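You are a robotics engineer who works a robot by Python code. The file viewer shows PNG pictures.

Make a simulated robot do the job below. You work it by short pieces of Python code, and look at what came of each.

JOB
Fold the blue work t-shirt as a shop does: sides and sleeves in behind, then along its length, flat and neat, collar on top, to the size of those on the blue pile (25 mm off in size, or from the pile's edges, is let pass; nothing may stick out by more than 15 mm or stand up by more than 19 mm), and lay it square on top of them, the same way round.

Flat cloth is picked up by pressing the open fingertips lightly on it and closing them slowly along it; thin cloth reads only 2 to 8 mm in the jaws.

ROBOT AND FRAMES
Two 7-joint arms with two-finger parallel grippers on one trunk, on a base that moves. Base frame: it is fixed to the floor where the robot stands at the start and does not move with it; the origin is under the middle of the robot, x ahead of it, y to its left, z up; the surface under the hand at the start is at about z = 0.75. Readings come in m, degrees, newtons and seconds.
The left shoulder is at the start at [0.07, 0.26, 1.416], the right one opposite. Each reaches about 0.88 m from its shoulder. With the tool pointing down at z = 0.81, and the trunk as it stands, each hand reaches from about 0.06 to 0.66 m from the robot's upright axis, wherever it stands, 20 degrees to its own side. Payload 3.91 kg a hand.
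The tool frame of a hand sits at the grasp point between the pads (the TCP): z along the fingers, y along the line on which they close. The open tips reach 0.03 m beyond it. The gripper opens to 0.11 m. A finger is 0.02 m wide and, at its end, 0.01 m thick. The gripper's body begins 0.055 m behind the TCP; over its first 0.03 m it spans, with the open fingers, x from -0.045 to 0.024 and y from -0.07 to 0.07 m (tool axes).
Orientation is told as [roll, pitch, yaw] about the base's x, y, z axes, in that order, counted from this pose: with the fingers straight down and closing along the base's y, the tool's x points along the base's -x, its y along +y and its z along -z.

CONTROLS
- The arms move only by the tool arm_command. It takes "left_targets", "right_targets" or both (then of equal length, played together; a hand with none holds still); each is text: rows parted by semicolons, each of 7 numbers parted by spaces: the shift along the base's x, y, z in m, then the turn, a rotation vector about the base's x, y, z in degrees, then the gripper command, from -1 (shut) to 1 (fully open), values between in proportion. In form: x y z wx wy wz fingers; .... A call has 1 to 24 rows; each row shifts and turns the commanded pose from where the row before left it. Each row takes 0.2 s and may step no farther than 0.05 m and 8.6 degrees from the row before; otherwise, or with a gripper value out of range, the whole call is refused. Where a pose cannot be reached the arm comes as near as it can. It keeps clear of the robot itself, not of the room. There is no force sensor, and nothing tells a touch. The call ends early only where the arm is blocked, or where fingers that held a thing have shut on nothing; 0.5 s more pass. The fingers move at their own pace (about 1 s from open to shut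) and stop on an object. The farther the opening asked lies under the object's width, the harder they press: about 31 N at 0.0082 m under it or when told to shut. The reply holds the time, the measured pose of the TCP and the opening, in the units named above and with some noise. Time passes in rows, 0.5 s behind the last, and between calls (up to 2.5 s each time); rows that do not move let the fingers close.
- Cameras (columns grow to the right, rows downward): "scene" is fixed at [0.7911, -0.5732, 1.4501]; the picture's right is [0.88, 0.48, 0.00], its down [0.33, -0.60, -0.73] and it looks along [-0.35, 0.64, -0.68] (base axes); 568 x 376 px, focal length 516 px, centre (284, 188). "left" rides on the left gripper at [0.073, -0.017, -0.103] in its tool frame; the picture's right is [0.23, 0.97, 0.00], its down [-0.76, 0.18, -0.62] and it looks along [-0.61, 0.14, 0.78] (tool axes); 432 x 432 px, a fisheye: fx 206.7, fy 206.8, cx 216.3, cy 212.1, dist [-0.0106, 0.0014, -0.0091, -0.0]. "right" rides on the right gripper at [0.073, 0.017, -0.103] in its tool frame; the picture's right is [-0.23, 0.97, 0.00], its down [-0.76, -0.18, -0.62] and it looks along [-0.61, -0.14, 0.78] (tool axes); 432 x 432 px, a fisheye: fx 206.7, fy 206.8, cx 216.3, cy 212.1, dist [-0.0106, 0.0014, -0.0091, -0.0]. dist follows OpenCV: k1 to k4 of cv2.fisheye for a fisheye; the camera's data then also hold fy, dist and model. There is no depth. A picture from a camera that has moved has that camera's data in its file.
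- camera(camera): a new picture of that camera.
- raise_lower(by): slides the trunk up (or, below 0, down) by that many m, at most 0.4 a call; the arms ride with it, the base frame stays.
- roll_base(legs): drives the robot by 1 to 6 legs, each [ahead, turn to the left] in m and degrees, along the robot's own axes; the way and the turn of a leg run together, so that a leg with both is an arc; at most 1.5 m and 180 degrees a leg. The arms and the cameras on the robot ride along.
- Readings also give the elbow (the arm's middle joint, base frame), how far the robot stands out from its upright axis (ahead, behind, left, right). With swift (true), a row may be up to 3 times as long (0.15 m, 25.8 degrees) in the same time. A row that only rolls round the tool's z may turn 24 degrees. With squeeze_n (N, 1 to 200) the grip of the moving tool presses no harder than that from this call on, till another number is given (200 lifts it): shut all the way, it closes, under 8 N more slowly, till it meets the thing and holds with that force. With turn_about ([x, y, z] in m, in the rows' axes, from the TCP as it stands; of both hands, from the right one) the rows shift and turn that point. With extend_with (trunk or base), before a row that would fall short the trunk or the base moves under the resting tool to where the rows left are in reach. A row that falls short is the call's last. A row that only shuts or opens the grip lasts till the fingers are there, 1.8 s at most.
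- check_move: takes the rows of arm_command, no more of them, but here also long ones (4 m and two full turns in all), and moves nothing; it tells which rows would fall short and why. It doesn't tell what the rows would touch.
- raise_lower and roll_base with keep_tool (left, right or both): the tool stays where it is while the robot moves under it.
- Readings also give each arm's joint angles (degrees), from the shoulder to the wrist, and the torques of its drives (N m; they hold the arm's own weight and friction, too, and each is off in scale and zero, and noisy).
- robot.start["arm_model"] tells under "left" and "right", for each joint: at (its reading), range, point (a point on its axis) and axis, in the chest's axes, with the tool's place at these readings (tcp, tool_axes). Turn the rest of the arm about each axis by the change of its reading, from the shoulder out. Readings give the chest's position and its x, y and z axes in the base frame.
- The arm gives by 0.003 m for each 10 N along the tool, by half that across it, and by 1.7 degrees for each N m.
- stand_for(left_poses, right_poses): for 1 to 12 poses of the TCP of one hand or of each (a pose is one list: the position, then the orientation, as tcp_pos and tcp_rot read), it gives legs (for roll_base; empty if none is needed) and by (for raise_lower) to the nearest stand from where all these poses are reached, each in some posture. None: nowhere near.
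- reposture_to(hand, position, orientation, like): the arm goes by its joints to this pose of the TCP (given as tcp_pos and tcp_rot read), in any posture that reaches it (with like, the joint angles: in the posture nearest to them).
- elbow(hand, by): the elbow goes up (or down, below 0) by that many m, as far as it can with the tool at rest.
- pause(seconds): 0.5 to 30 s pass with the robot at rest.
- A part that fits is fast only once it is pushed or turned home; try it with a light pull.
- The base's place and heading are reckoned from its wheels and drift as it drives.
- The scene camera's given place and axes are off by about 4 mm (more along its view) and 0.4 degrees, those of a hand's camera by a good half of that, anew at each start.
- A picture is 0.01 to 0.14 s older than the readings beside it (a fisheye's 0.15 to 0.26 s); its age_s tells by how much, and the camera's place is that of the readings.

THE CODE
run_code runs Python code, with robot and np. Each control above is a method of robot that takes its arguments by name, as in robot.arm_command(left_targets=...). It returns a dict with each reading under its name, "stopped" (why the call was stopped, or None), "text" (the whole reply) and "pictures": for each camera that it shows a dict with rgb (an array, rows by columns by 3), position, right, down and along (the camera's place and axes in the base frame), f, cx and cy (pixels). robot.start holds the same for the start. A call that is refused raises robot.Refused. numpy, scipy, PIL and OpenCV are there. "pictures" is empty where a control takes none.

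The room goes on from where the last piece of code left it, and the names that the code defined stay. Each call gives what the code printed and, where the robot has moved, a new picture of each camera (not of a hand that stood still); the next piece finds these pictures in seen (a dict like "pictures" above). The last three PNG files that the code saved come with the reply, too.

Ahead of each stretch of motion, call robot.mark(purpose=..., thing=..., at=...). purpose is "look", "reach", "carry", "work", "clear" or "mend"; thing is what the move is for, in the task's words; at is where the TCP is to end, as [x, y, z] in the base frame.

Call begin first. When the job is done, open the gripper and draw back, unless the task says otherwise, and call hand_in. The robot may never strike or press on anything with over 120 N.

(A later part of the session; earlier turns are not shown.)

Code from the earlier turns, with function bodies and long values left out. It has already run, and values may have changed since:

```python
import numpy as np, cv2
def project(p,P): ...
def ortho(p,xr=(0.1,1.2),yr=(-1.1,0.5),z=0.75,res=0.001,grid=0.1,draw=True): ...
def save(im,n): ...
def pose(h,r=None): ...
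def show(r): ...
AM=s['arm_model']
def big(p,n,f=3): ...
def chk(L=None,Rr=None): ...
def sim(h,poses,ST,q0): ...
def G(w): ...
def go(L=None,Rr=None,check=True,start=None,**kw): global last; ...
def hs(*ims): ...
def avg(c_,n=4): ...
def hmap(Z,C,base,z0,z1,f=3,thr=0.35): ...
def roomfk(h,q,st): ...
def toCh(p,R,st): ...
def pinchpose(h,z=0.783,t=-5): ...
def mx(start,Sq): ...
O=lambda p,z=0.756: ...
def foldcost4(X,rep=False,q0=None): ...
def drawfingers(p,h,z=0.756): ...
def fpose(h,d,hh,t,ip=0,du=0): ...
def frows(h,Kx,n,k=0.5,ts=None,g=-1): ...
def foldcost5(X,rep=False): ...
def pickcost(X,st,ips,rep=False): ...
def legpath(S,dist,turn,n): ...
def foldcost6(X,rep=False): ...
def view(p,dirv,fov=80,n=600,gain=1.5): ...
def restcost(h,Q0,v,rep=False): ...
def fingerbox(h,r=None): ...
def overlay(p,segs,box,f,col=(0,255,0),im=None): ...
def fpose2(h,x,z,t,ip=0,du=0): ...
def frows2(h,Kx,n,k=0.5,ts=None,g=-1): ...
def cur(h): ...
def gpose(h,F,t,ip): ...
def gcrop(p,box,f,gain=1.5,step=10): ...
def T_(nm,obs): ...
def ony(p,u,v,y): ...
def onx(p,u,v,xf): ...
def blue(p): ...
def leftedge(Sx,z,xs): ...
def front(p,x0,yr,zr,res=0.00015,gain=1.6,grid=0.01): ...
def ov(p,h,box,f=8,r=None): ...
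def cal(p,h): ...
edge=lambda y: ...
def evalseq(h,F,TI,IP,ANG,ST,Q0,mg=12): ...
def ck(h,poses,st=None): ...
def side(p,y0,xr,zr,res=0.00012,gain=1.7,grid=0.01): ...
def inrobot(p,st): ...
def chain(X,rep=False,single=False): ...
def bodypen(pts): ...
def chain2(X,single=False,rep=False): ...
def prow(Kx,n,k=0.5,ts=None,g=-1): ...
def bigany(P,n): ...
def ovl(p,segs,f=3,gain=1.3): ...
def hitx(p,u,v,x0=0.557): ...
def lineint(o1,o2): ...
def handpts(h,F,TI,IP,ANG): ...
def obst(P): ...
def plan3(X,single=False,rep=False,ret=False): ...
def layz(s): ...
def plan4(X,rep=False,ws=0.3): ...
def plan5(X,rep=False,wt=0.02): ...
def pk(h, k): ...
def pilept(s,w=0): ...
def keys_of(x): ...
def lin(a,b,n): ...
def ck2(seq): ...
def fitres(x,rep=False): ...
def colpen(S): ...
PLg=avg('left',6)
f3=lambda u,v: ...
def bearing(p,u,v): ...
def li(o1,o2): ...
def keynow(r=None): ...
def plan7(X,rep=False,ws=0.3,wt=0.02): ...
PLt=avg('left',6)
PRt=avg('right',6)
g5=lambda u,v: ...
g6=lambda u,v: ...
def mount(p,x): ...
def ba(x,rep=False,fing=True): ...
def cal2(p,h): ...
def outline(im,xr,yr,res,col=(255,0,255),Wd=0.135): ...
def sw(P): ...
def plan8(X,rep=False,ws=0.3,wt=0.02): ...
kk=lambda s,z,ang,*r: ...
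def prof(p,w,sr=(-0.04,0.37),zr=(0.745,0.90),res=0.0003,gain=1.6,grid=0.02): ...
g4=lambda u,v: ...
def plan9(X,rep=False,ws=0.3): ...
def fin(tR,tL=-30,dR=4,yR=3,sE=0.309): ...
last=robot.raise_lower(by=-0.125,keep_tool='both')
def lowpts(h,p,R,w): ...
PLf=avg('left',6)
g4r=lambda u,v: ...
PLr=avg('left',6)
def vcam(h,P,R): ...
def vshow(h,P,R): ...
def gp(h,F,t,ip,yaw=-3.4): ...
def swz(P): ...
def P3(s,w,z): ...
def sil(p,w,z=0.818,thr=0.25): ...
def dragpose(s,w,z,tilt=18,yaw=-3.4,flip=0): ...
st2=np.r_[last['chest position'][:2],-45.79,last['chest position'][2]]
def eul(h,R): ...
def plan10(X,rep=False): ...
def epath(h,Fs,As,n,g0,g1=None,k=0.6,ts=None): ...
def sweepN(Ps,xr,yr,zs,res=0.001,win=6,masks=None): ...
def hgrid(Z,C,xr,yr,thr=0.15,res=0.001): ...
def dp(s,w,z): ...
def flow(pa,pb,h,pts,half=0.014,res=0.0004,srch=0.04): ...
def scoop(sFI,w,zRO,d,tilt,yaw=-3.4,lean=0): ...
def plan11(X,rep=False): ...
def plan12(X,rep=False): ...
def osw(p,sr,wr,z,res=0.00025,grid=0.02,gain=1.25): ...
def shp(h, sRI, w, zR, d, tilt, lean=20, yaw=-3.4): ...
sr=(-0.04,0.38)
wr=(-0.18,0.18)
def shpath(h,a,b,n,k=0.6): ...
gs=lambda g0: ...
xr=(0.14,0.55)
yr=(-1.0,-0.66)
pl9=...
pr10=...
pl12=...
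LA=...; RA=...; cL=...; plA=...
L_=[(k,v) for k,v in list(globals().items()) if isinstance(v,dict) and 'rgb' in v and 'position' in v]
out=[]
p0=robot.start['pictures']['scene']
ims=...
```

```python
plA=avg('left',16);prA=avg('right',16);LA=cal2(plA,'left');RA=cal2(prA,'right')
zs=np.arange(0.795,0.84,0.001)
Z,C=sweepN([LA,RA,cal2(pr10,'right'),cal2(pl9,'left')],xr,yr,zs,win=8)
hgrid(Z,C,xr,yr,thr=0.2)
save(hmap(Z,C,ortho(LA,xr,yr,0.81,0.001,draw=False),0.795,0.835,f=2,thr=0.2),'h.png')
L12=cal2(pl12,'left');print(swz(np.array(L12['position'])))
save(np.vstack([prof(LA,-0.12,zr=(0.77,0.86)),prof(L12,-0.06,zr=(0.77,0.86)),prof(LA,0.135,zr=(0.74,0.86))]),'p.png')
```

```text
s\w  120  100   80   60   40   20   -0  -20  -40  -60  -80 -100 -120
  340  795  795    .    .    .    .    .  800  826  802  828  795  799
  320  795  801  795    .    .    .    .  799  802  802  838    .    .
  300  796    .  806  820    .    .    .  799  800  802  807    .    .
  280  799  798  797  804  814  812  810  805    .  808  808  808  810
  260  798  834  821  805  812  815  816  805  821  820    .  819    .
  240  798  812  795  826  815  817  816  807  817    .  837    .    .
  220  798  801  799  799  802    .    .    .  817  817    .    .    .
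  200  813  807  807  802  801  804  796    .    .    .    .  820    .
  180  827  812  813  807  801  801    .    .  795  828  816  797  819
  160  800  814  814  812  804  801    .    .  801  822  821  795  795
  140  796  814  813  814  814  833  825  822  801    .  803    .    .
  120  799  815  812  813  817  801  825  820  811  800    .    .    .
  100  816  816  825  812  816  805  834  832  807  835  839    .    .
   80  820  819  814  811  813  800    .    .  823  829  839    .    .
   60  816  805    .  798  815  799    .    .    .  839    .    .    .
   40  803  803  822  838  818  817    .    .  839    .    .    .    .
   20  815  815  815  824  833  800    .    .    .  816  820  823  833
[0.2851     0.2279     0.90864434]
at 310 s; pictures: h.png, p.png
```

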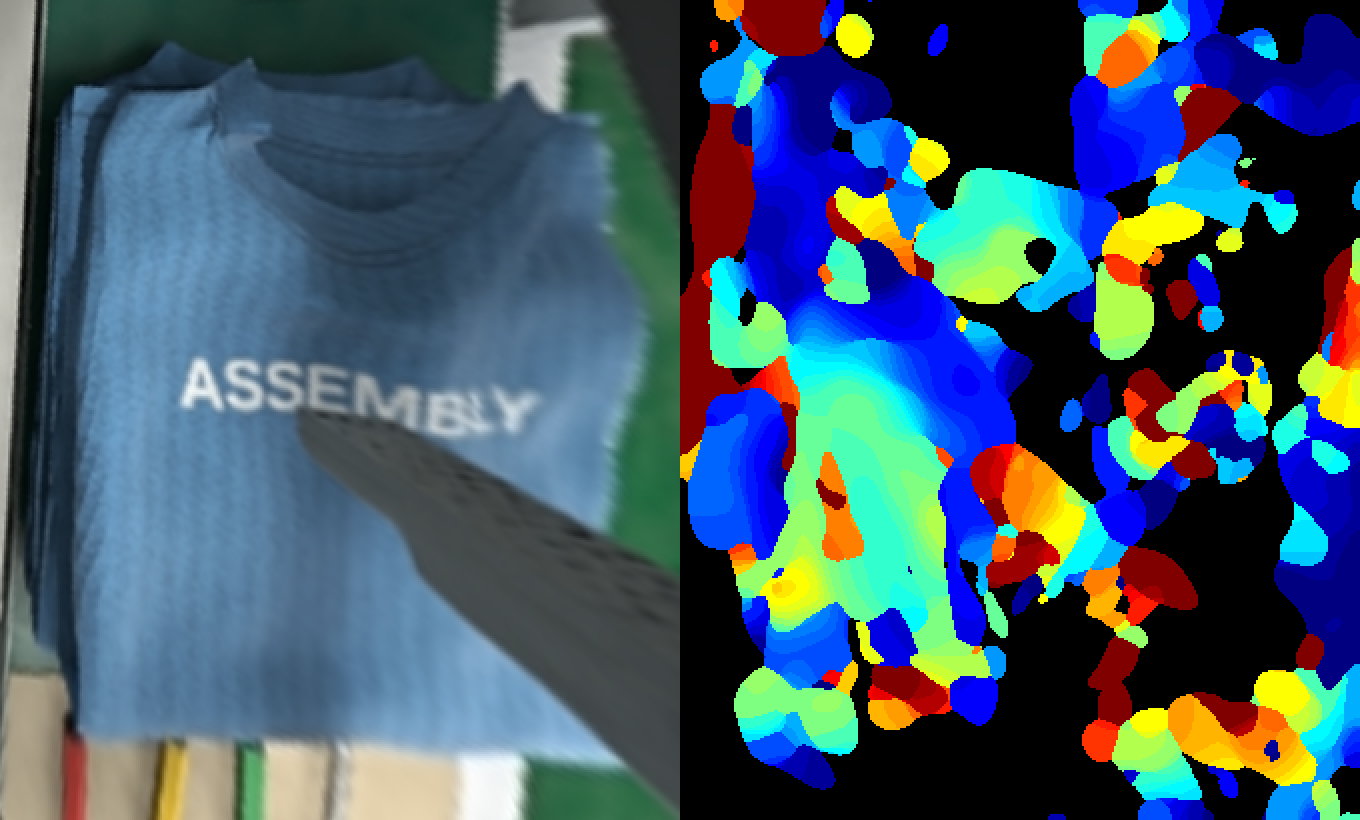

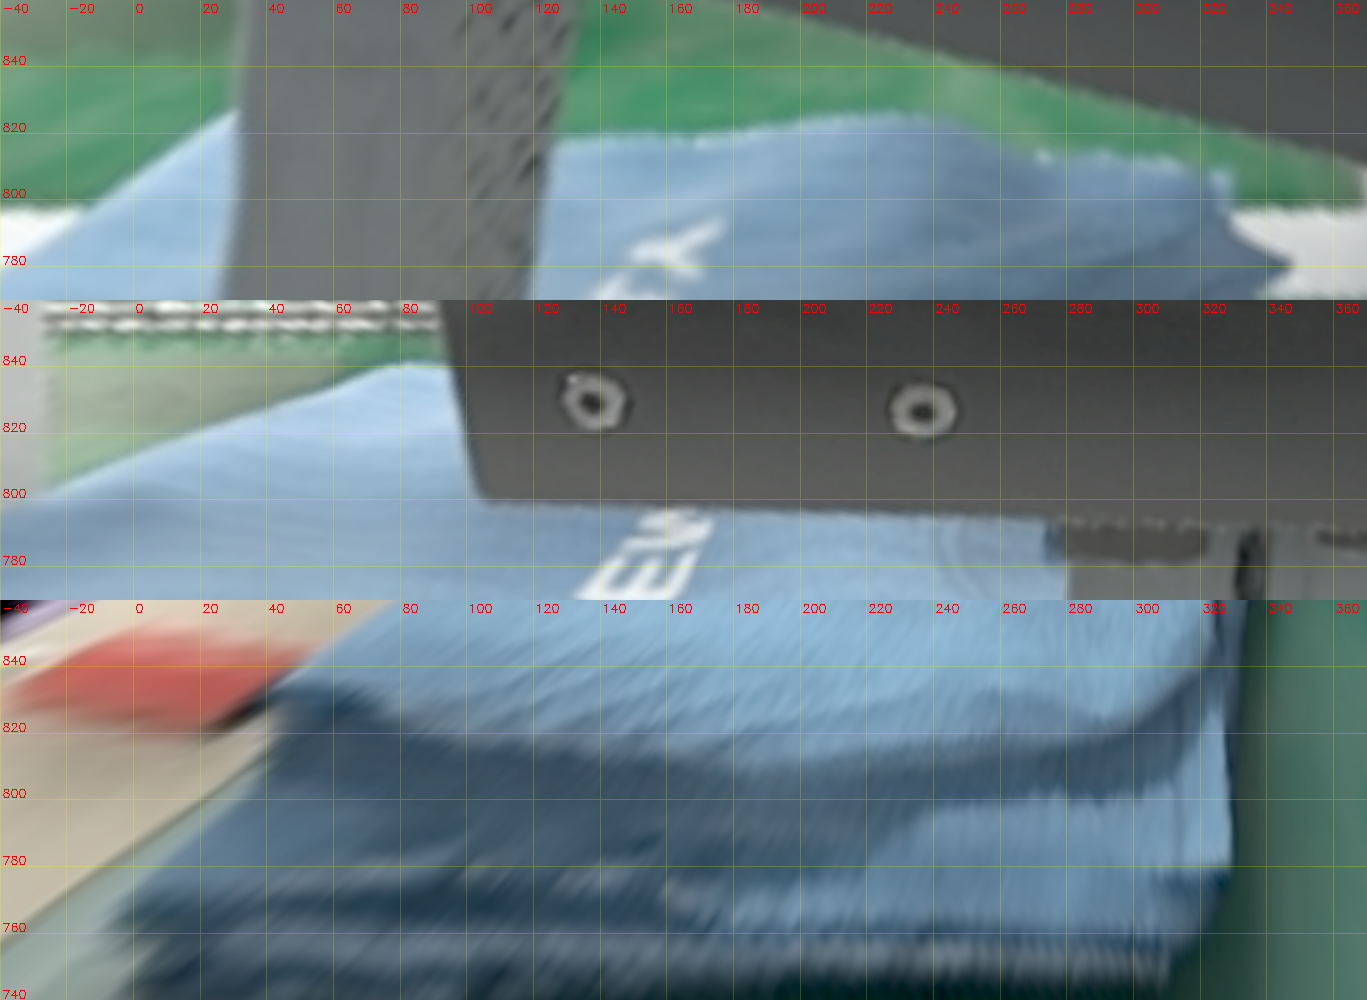

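```python
c0=(0.328,0.1405,0.7875,0.030,0,-2);c1=(0.328,0.1265,0.7872,0.030,0,-2)
k0=shp('left',*c0);k1=shp('left',*c1)
Fk=k0[0]+0.03*k0[1].apply([0,0,-1])
SL=epath('left',[P3(0.30,0.11,0.90),Fk+[0,0.001,0.035],Fk],[(-15,13,-3.4),(-2,0,-3.4),(0,-2,-3.4)],11,1,G(0.03),ts=[0,1.5,2.5])
gg=[1+(G(0.03)-1)*x for x in (0.2,0.45,0.7,0.9,1,1,1,1,1,1,1)]
SL=[(p,R,g) for (p,R,_),g in zip(SL,gg)]
o=sim('left',[s[:2] for s in SL]+[k1],st2,np.array(last['left_joint angles']))
print(AM['left']['range']);print(mx(cL,SL));print(chk([s[:2] for s in SL]+[k1])['text'])
print(np.array([swz(p) for p in lowpts('left',*k0,0.03)]).round(3))
```

```text
l [ 0.49 -0.72  0.92] -45 [ 75   3 -89  68 -70  -4 105] err 0 margin 14 el [ 0.61 -0.45  1.2 ] rel [ 0.44  0.25 -0.1 ]
l [ 0.5  -0.72  0.91] -45 [ 75   2 -91  65 -71  -4 104] err 0 margin 13 el [ 0.61 -0.45  1.2 ] rel [ 0.44  0.24 -0.1 ]
l [ 0.51 -0.71  0.9 ] -45 [ 75   1 -93  62 -72  -5 103] err 0 margin 12 el [ 0.6  -0.46  1.2 ] rel [ 0.44  0.23 -0.1 ]
l [ 0.51 -0.71  0.88] -45 [ 75  -1 -95  59 -73  -5 101] err 0 margin 11 el [ 0.59 -0.47  1.2 ] rel [ 0.43  0.22 -0.1 ]
l [ 0.52 -0.7   0.87] -45 [ 74  -3 -98  55 -73  -5 100] err 0 margin 11 el [ 0.58 -0.47  1.2 ] rel [ 0.43  0.21 -0.1 ]
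l [ 0.52 -0.7   0.86] -45 [  74   -5 -100   51  -73   -5   99] err 0 margin 11 el [ 0.57 -0.48  1.19] rel [ 0.43  0.2  -0.11]
l [ 0.52 -0.7   0.85] -45 [  73   -7 -101   47  -72   -5   97] err 0 margin 12 el [ 0.56 -0.48  1.19] rel [ 0.42  0.18 -0.12]
l [ 0.52 -0.7   0.84] -45 [  72   -9 -103   44  -72   -5   96] err 0 margin 12 el [ 0.54 -0.49  1.18] rel [ 0.42  0.17 -0.12]
l [ 0.52 -0.7   0.83] -45 [  71  -10 -104   41  -71   -4   95] err 0 margin 13 el [ 0.54 -0.49  1.18] rel [ 0.42  0.16 -0.12]
l [ 0.52 -0.7   0.82] -45 [  71  -11 -105   39  -71   -4   94] err 0 margin 12 el [ 0.53 -0.49  1.17] rel [ 0.41  0.16 -0.13]
l [ 0.52 -0.7   0.82] -45 [  70  -12 -105   38  -70   -3   94] err 0 margin 11 el [ 0.53 -0.5   1.17] rel [ 0.41  0.16 -0.13]
l [ 0.52 -0.72  0.82] -45 [  70  -17 -108   26  -70    2   89] err 0 margin 6 el [ 0.49 -0.51  1.17] rel [ 0.4   0.12 -0.13]
[[-66.0, 170.0], [-23.0, 147.0], [-147.0, 147.0], [2.0, 144.0], [-84.0, 84.0], [-115.0, 115.0], [-172.0, 172.0]]
(np.float64(0.017), np.float64(3.6))
every row is in reach
[[0.358 0.15  0.788]
 [0.368 0.15  0.788]
 [0.328 0.15  0.788]
 [0.318 0.15  0.788]
 [0.358 0.13  0.787]
 [0.368 0.13  0.787]
 [0.328 0.13  0.787]
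 [0.318 0.13  0.787]
 [0.413 0.093 0.871]
 [0.273 0.093 0.871]
 [0.413 0.162 0.873]
 [0.273 0.162 0.873]]
at 310 s; pictures: scene
```

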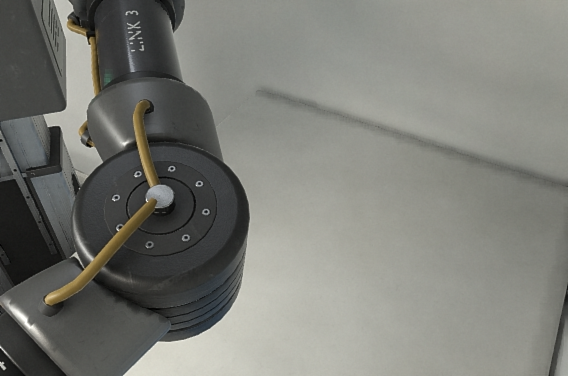

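```python
c0=(0.328,0.140,0.7865,0.030,0,4)
k0=shp('left',*c0)
Fk=k0[0]+0.03*k0[1].apply([0,0,-1])
SL=epath('left',[P3(0.30,0.11,0.90),Fk+[0,0.001,0.035],Fk],[(-15,13,-3.4),(-2,5,-3.4),(0,4,-3.4)],11,1,G(0.03),ts=[0,1.5,2.5])
SL=[(p,R,g) for (p,R,_),g in zip(SL,gg)]
o=sim('left',[s[:2] for s in SL]+[shp('left',0.328,0.125,0.7865,0.03,0,4)],st2,np.array(last['left_joint angles']))
robot.mark(purpose='mend',thing="blue work t-shirt (roll the hem's left corner in)",at=list(map(float,k0[0])))
r=go(SL,None,start={'left':cL})
if r is not None:
    cL=SL[-1][:2];rK=r
    plB=avg('left',4);LB=cal2(plB,'left')
    save(osw(LB,(0.2,0.38),(0.0,0.18),0.79,res=0.0002,gain=1.5,grid=0.01),'o.png');big(plB,'l.png',2)
    print(r['left_joint torques'],swz(np.array(LB['position'])))
```

```text
l [ 0.49 -0.72  0.92] -45 [ 75   4 -89  69 -69  -5 105] err 0 margin 15 el [ 0.62 -0.44  1.2 ] rel [ 0.44  0.26 -0.1 ]
l [ 0.5  -0.72  0.91] -45 [ 75   3 -90  68 -70  -6 104] err 0 margin 14 el [ 0.61 -0.45  1.2 ] rel [ 0.44  0.25 -0.1 ]
l [ 0.51 -0.71  0.9 ] -45 [ 74   3 -92  66 -70  -7 104] err 0 margin 14 el [ 0.61 -0.45  1.2 ] rel [ 0.43  0.25 -0.1 ]
l [ 0.51 -0.71  0.88] -45 [ 74   2 -94  64 -70  -8 103] err 0 margin 14 el [ 0.6  -0.45  1.2 ] rel [ 0.43  0.24 -0.11]
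l [ 0.52 -0.7   0.87] -45 [ 73   1 -96  62 -70  -9 102] err 0 margin 14 el [ 0.6  -0.45  1.19] rel [ 0.43  0.24 -0.11]
l [ 0.52 -0.7   0.86] -45 [ 73   0 -97  60 -69 -10 101] err 0 margin 15 el [ 0.59 -0.46  1.19] rel [ 0.43  0.23 -0.12]
l [ 0.52 -0.7   0.84] -45 [ 72  -1 -98  58 -68 -11 100] err 0 margin 16 el [ 0.58 -0.46  1.18] rel [ 0.43  0.22 -0.12]
l [ 0.52 -0.7   0.83] -45 [ 71  -2 -99  56 -68 -11 100] err 0 margin 16 el [ 0.58 -0.46  1.17] rel [ 0.42  0.21 -0.13]
l [ 0.52 -0.7   0.83] -45 [  70   -3 -100   54  -67  -11   99] err 0 margin 17 el [ 0.57 -0.47  1.17] rel [ 0.42  0.21 -0.13]
l [ 0.52 -0.7   0.82] -45 [  70   -4 -101   53  -66  -11   98] err 0 margin 18 el [ 0.57 -0.47  1.17] rel [ 0.42  0.21 -0.13]
l [ 0.52 -0.7   0.82] -45 [  70   -4 -101   52  -66  -11   98] err 0 margin 18 el [ 0.57 -0.47  1.17] rel [ 0.42  0.2  -0.14]
l [ 0.52 -0.72  0.82] -45 [  70   -7 -102   45  -65   -8   95] err 0 margin 16 el [ 0.55 -0.48  1.17] rel [ 0.42  0.18 -0.13]
stopped None
  clock 312.9
  left_tcp_pos [0.5231, -0.6993, 0.8202]
  left_tcp_rot [-0.2, -4.2, -93.4]
  left_opening 0.0297
  left_elbow [0.57, -0.466, 1.165]
  left_joint angles [69.4, -3.2, -99.3, 52.8, -66.8, -11.8, 97.3]
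  right_tcp_pos [0.4187, -0.9417, 0.9145]
  right_tcp_rot [-17.1, 23.1, 79.9]
  right_opening 0.1099
  right_elbow [0.124, -0.78, 1.039]
  right_joint angles [40.6, 12.3, -18.7, 76.0, -71.0, -81.2, -44.8]
  chest position [0.1273, -0.3086, 1.3021]
  robot x, y, heading [0.1289, -0.3049, -45.8]
  stands out [0.72, 0.28, 0.32, 0.4]
   left off by mm [0.3 1.2 3.8] deg 0.3
[13.48, -1.07, 3.77, 1.02, 0.72, 0.1, -0.08] [0.3281     0.2248     0.91671676]
at 313 s; pictures: scene, left, o.png, l.png
```

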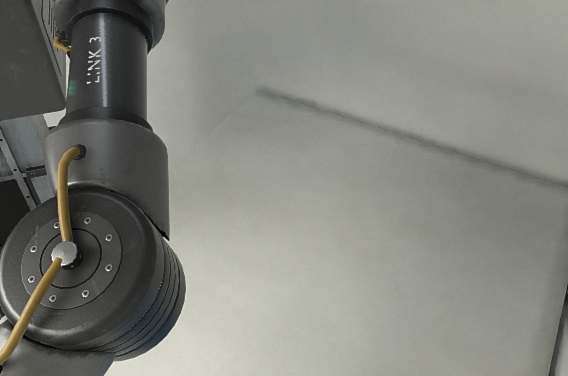

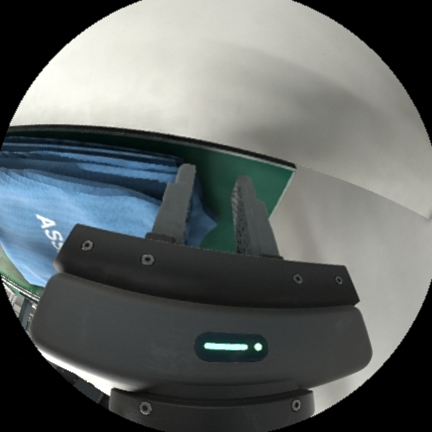

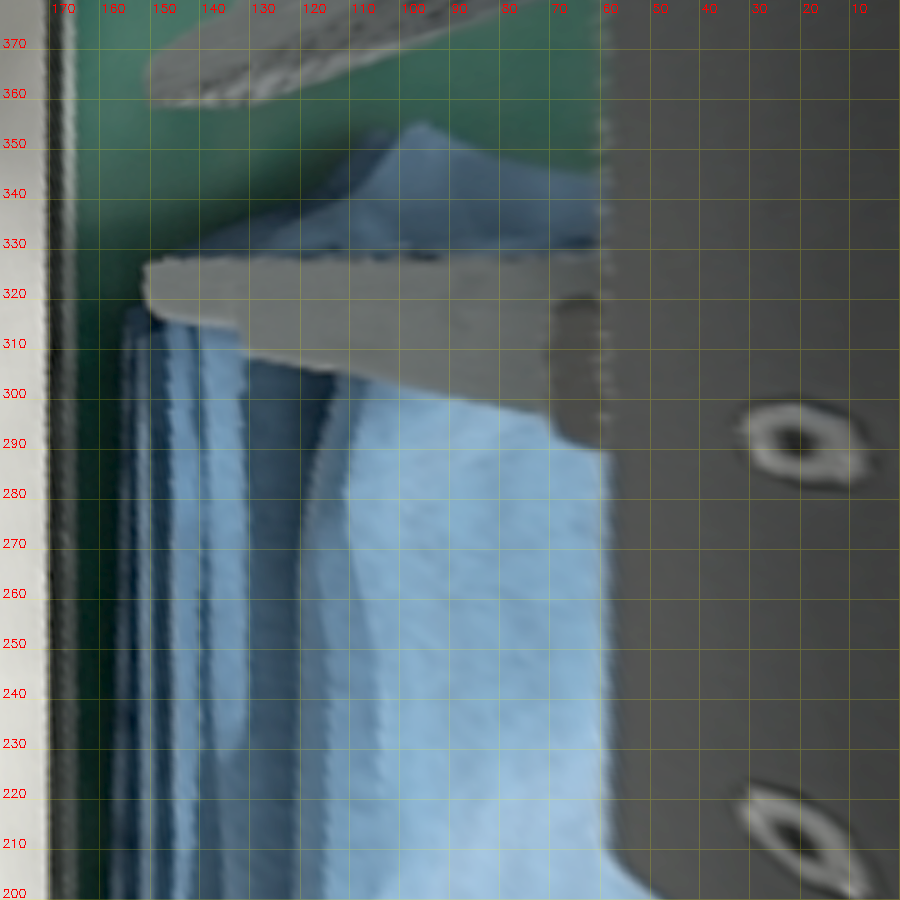

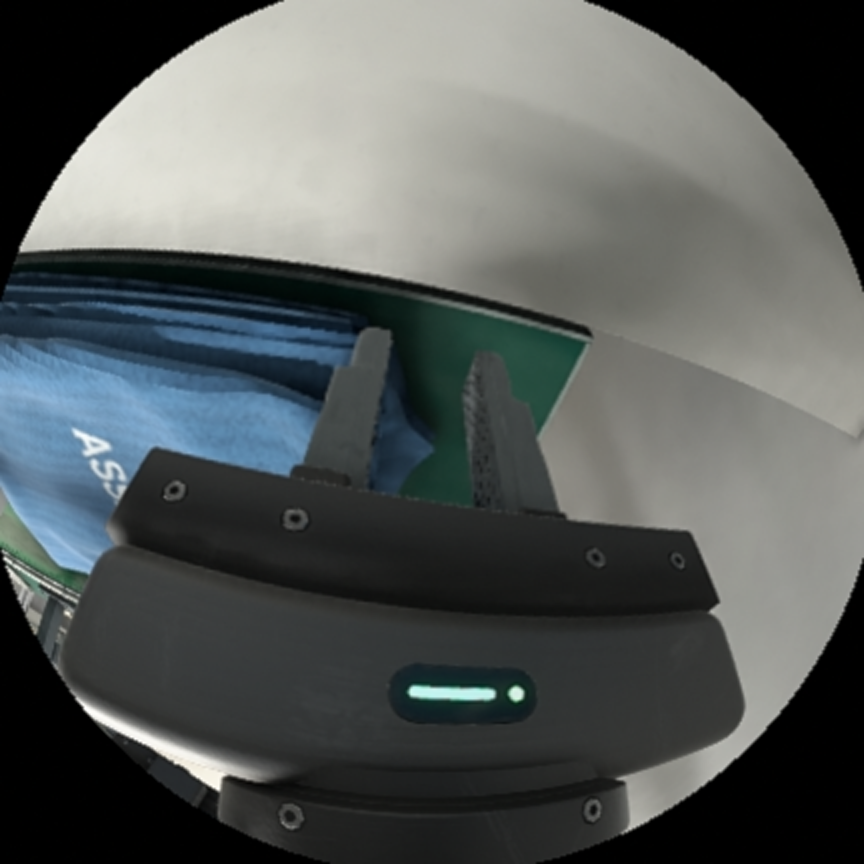

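```python
c1=(0.328,0.1395,0.7882,0.030,0,4);c2=(0.3285,0.125,0.7882,0.030,0,4)
SL=shpath('left',c0,c1,1)+shpath('left',c1,c2,6)
Fk=SL[-1][0]+0.03*SL[-1][1].apply([0,0,-1])
S2=epath('left',[Fk,Fk+[0,0.001,0.03],P3(0.30,0.11,0.90)],[(0,4,-3.4),(-1,5,-3.4),(-15,13,-3.4)],9,0,ts=[0,1,2.8])
S2=[(p,R,g) for (p,R,_),g in zip(S2,gs(G(0.03)))]
robot.mark(purpose='mend',thing="blue work t-shirt (roll the hem's left corner in)",at=list(map(float,SL[-1][0])))
r=go(SL,None,start={'left':cL})
if r is not None:
    cL=SL[-1][:2]
    plC=avg('left',4);LC=cal2(plC,'left')
    save(hs(osw(LB,(0.2,0.38),(0.05,0.18),0.79,res=0.0002,gain=1.5,grid=0.01),osw(LC,(0.2,0.38),(0.05,0.18),0.79,res=0.0002,gain=1.5,grid=0.01)),'o.png');big(plC,'l.png',2)
    print(r['left_joint torques'])
```

```text
stopped None
  clock 314.9
  left_tcp_pos [0.5223, -0.7131, 0.8206]
  left_tcp_rot [-0.2, -4.0, -93.6]
  left_opening 0.0297
  left_elbow [0.554, -0.478, 1.167]
  left_joint angles [69.7, -6.4, -100.0, 46.5, -66.6, -9.6, 94.6]
  right_tcp_pos [0.4189, -0.942, 0.9142]
  right_tcp_rot [-17.0, 23.1, 79.9]
  right_opening 0.1099
  right_elbow [0.124, -0.78, 1.039]
  right_joint angles [40.6, 12.3, -18.6, 76.0, -71.0, -81.3, -44.8]
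  chest position [0.1278, -0.309, 1.3019]
  robot x, y, heading [0.1289, -0.3049, -45.8]
  stands out [0.72, 0.28, 0.32, 0.4]
   left off by mm [-0.1  2.4  2.5] deg 0.3
[15.47, -2.38, 4.33, 0.7, 1.2, 0.12, -0.02]
at 315 s; pictures: scene, left, o.png, l.png
```

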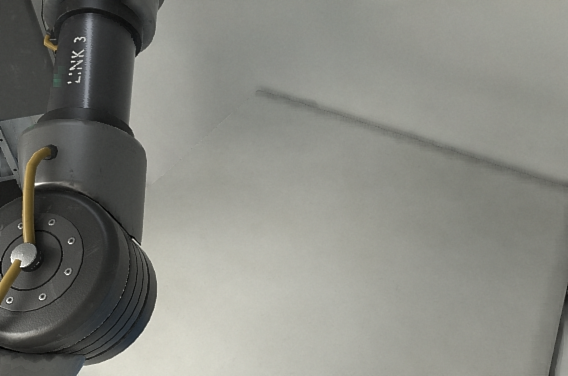

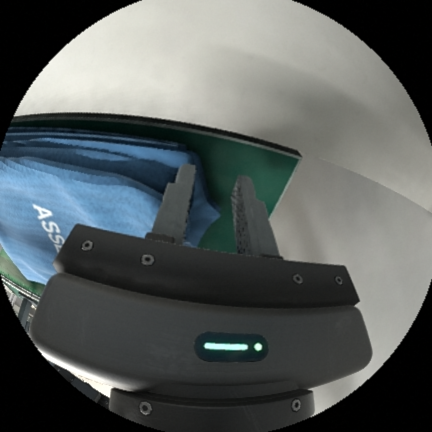

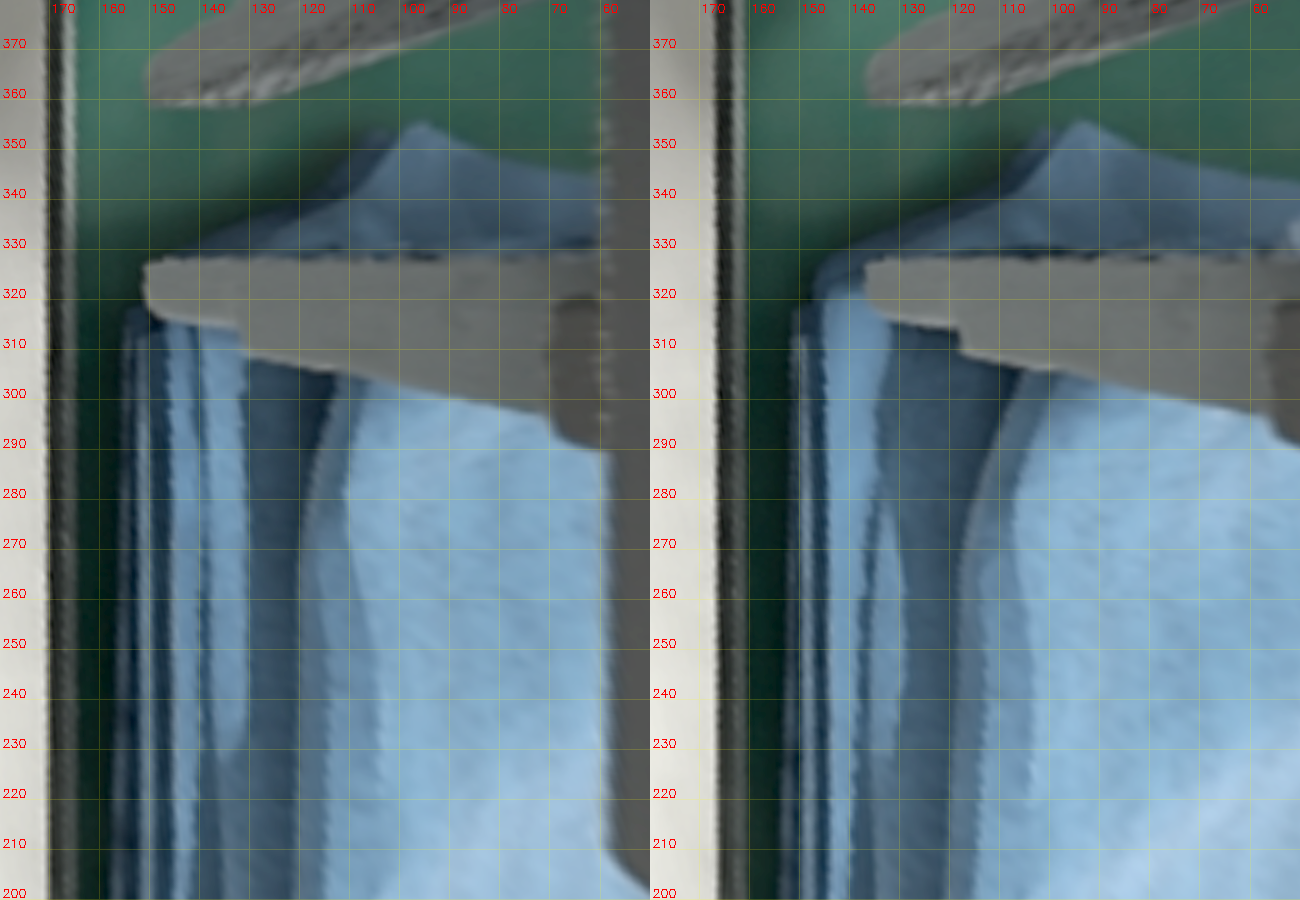

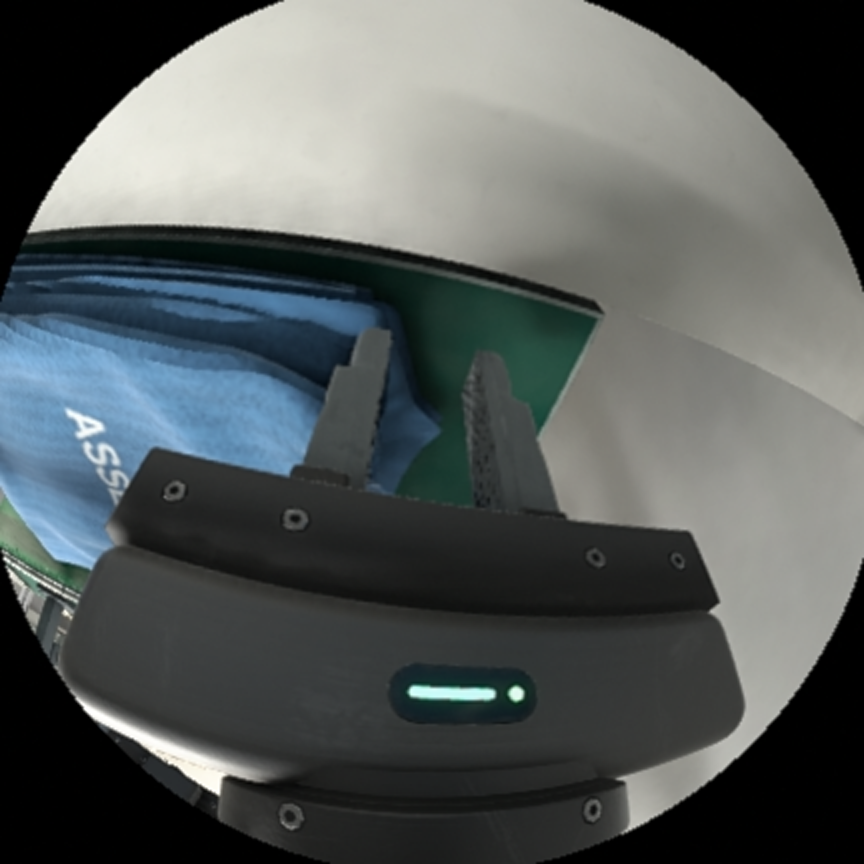

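```python
robot.mark(purpose='clear',thing='blue work t-shirt',at=list(map(float,S2[-1][0])))
r=go(S2,None,start={'left':cL})
if r is not None:
    cL=S2[-1][:2]
    plD=avg('left',8);LD=cal2(plD,'left');prD=avg('right',8);RD=cal2(prD,'right')
    save(hs(osw(LA,(0.14,0.37),(0.0,0.17),0.80,res=0.00022,gain=1.6,grid=0.01),osw(LD,(0.14,0.37),(0.0,0.17),0.80,res=0.00022,gain=1.6,grid=0.01)),'o.png');big(plD,'l.png',2)
    save(hs(osw(LD,sr,wr,0.805,res=0.0004),osw(RD,sr,wr,0.805,res=0.0004)),'t.png')
```

```text
stopped None
  clock 317.9
  left_tcp_pos [0.4863, -0.7227, 0.9272]
  left_tcp_rot [-15.3, -12.5, -90.5]
  left_opening 0.1099
  left_elbow [0.616, -0.442, 1.201]
  left_joint angles [74.0, 4.3, -86.5, 69.1, -69.7, -4.7, 104.5]
  right_tcp_pos [0.4193, -0.9427, 0.9135]
  right_tcp_rot [-17.0, 23.0, 79.9]
  right_opening 0.1099
  right_elbow [0.123, -0.781, 1.041]
  right_joint angles [40.6, 12.5, -19.2, 76.0, -70.4, -80.9, -44.9]
  chest position [0.1282, -0.31, 1.3036]
  robot x, y, heading [0.1289, -0.3049, -45.8]
  stands out [0.72, 0.28, 0.33, 0.4]
   left off by mm [ 0.4  1.  -1. ] deg 0.5
at 318 s; pictures: scene, left, o.png, l.png, t.png
```

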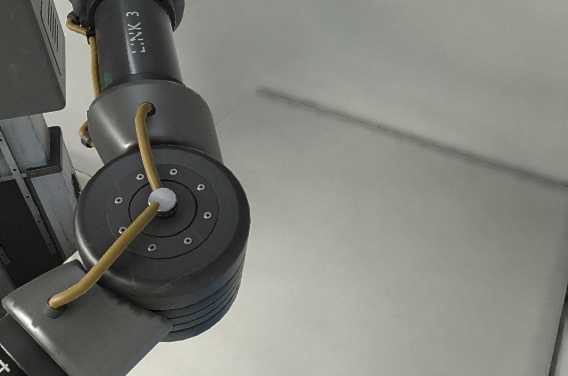

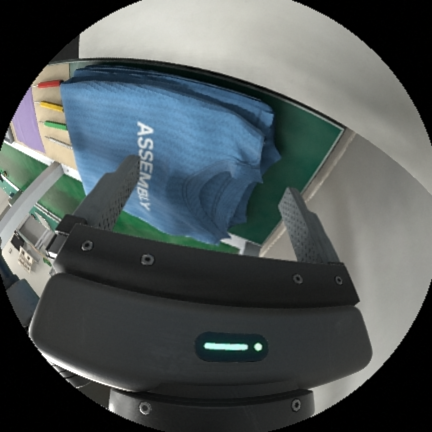

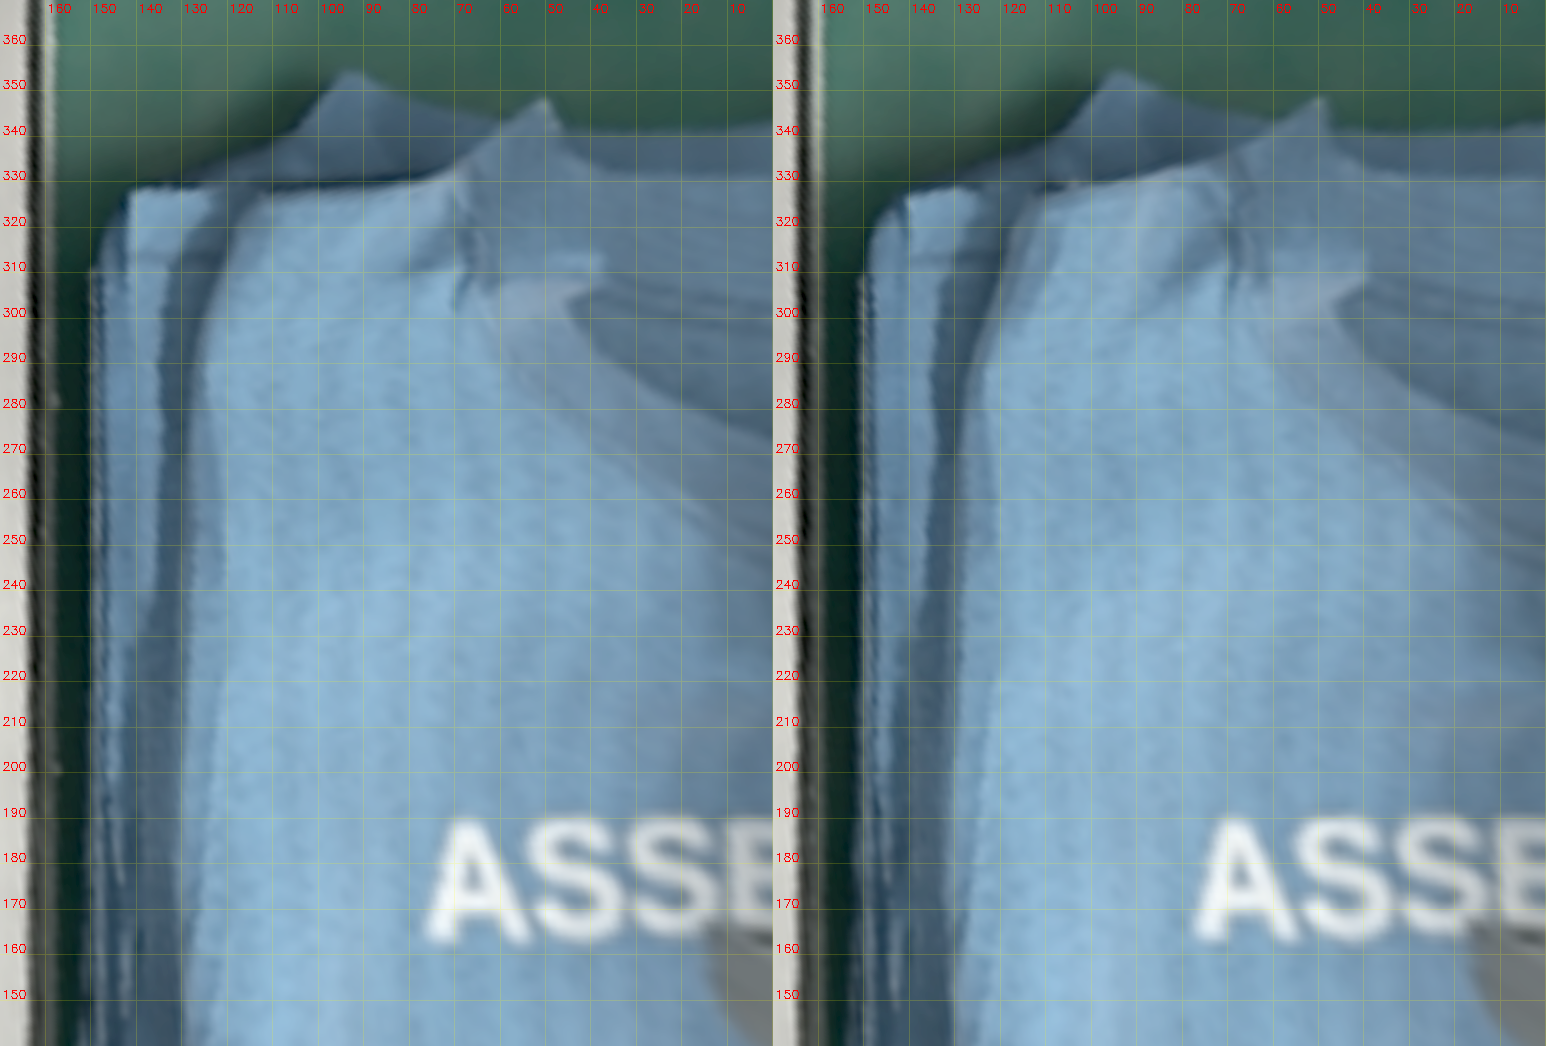

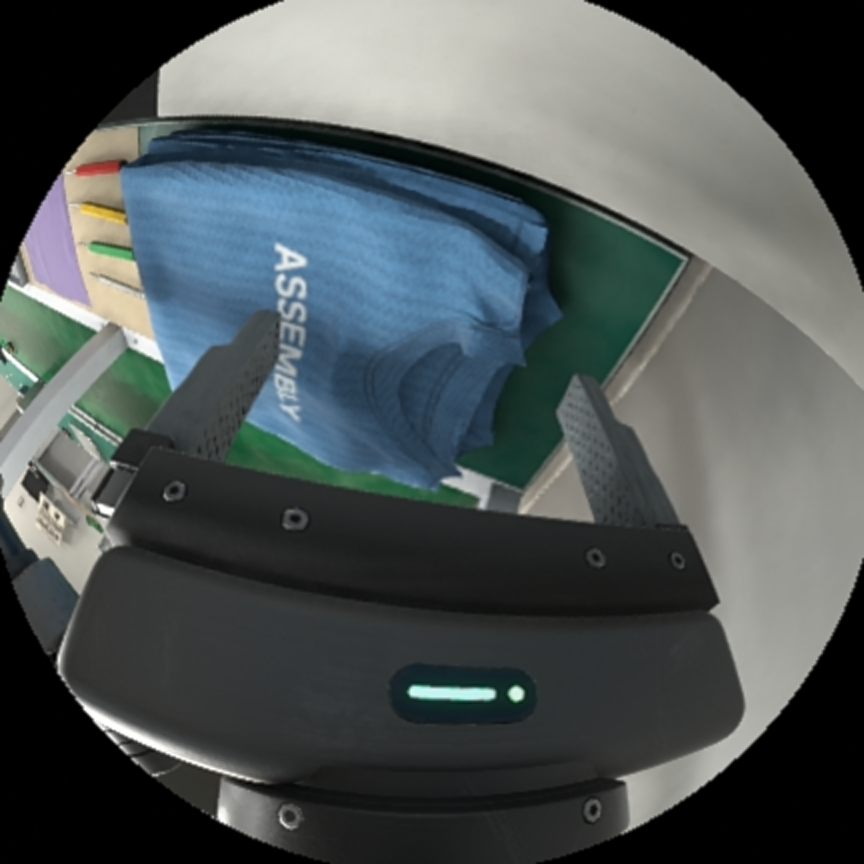

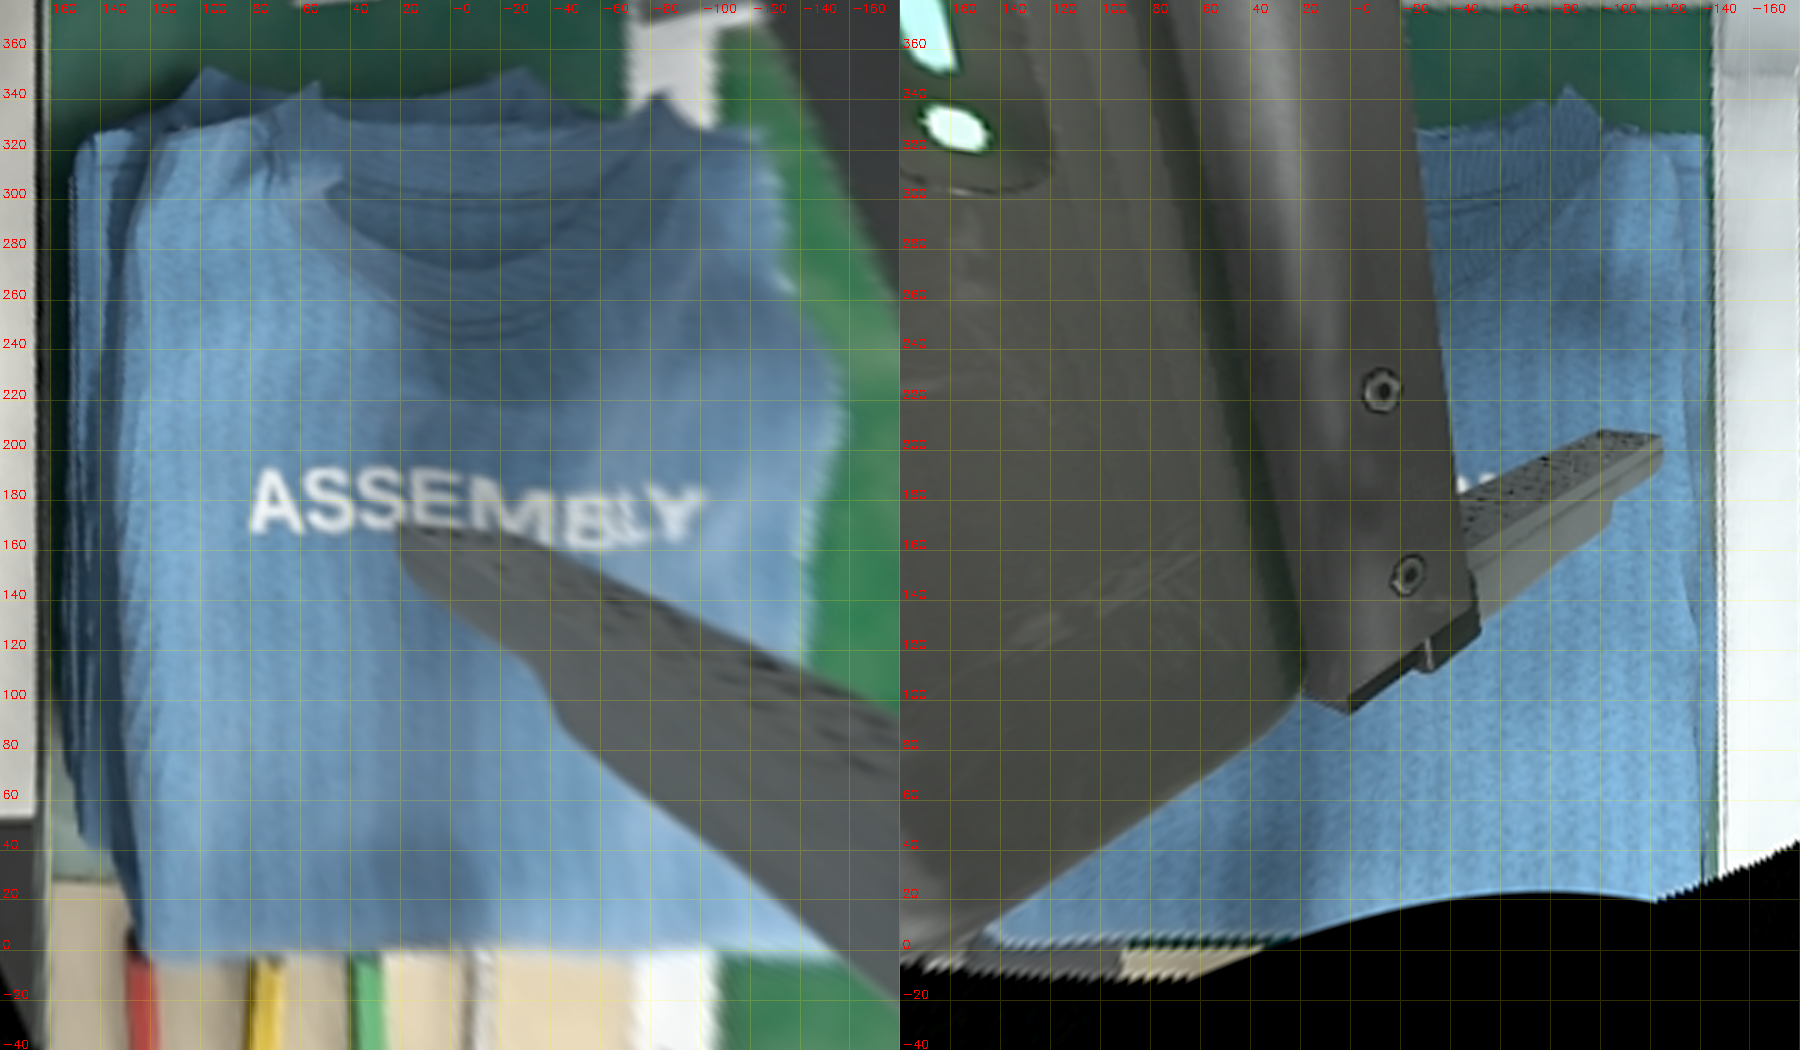

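```python
pL=pose('left')[0]+[0,0,0.09]
robot.mark(purpose='clear',thing='blue work t-shirt',at=list(map(float,pL)))
r=robot.raise_lower(by=0.09);last=r;show(r)
plE=avg('left',12);prE=avg('right',12);LE=cal2(plE,'left');RE=cal2(prE,'right')
print(swz(np.array(LE['position'])),swz(np.array(RE['position'])))
a=osw(LE,sr,wr,0.81,res=0.0004);b=osw(RE,sr,wr,0.81,res=0.0004)
save(hs(a,b),'t.png');big(plE,'l.png',2);big(prE,'r.png',2)
```

```text
stopped None
  clock 319.5
  left_tcp_pos [0.4861, -0.7232, 1.0161]
  left_tcp_rot [-15.3, -12.5, -90.5]
  left_opening 0.1099
  left_elbow [0.617, -0.443, 1.293]
  left_joint angles [74.4, 4.3, -87.6, 69.3, -68.9, -4.1, 105.0]
  right_tcp_pos [0.4194, -0.9429, 1.0024]
  right_tcp_rot [-16.9, 23.0, 79.9]
  right_opening 0.1099
  right_elbow [0.122, -0.78, 1.129]
  right_joint angles [40.3, 12.4, -19.0, 76.1, -69.5, -81.1, -45.9]
  chest position [0.1285, -0.3106, 1.3935]
  robot x, y, heading [0.1289, -0.3049, -45.8]
  stands out [0.72, 0.28, 0.33, 0.4]
[0.3144     0.2125     1.10044715] [ 0.2064     -0.1314      1.11682363]
at 320 s; pictures: scene, right, left, t.png, l.png, r.png
```

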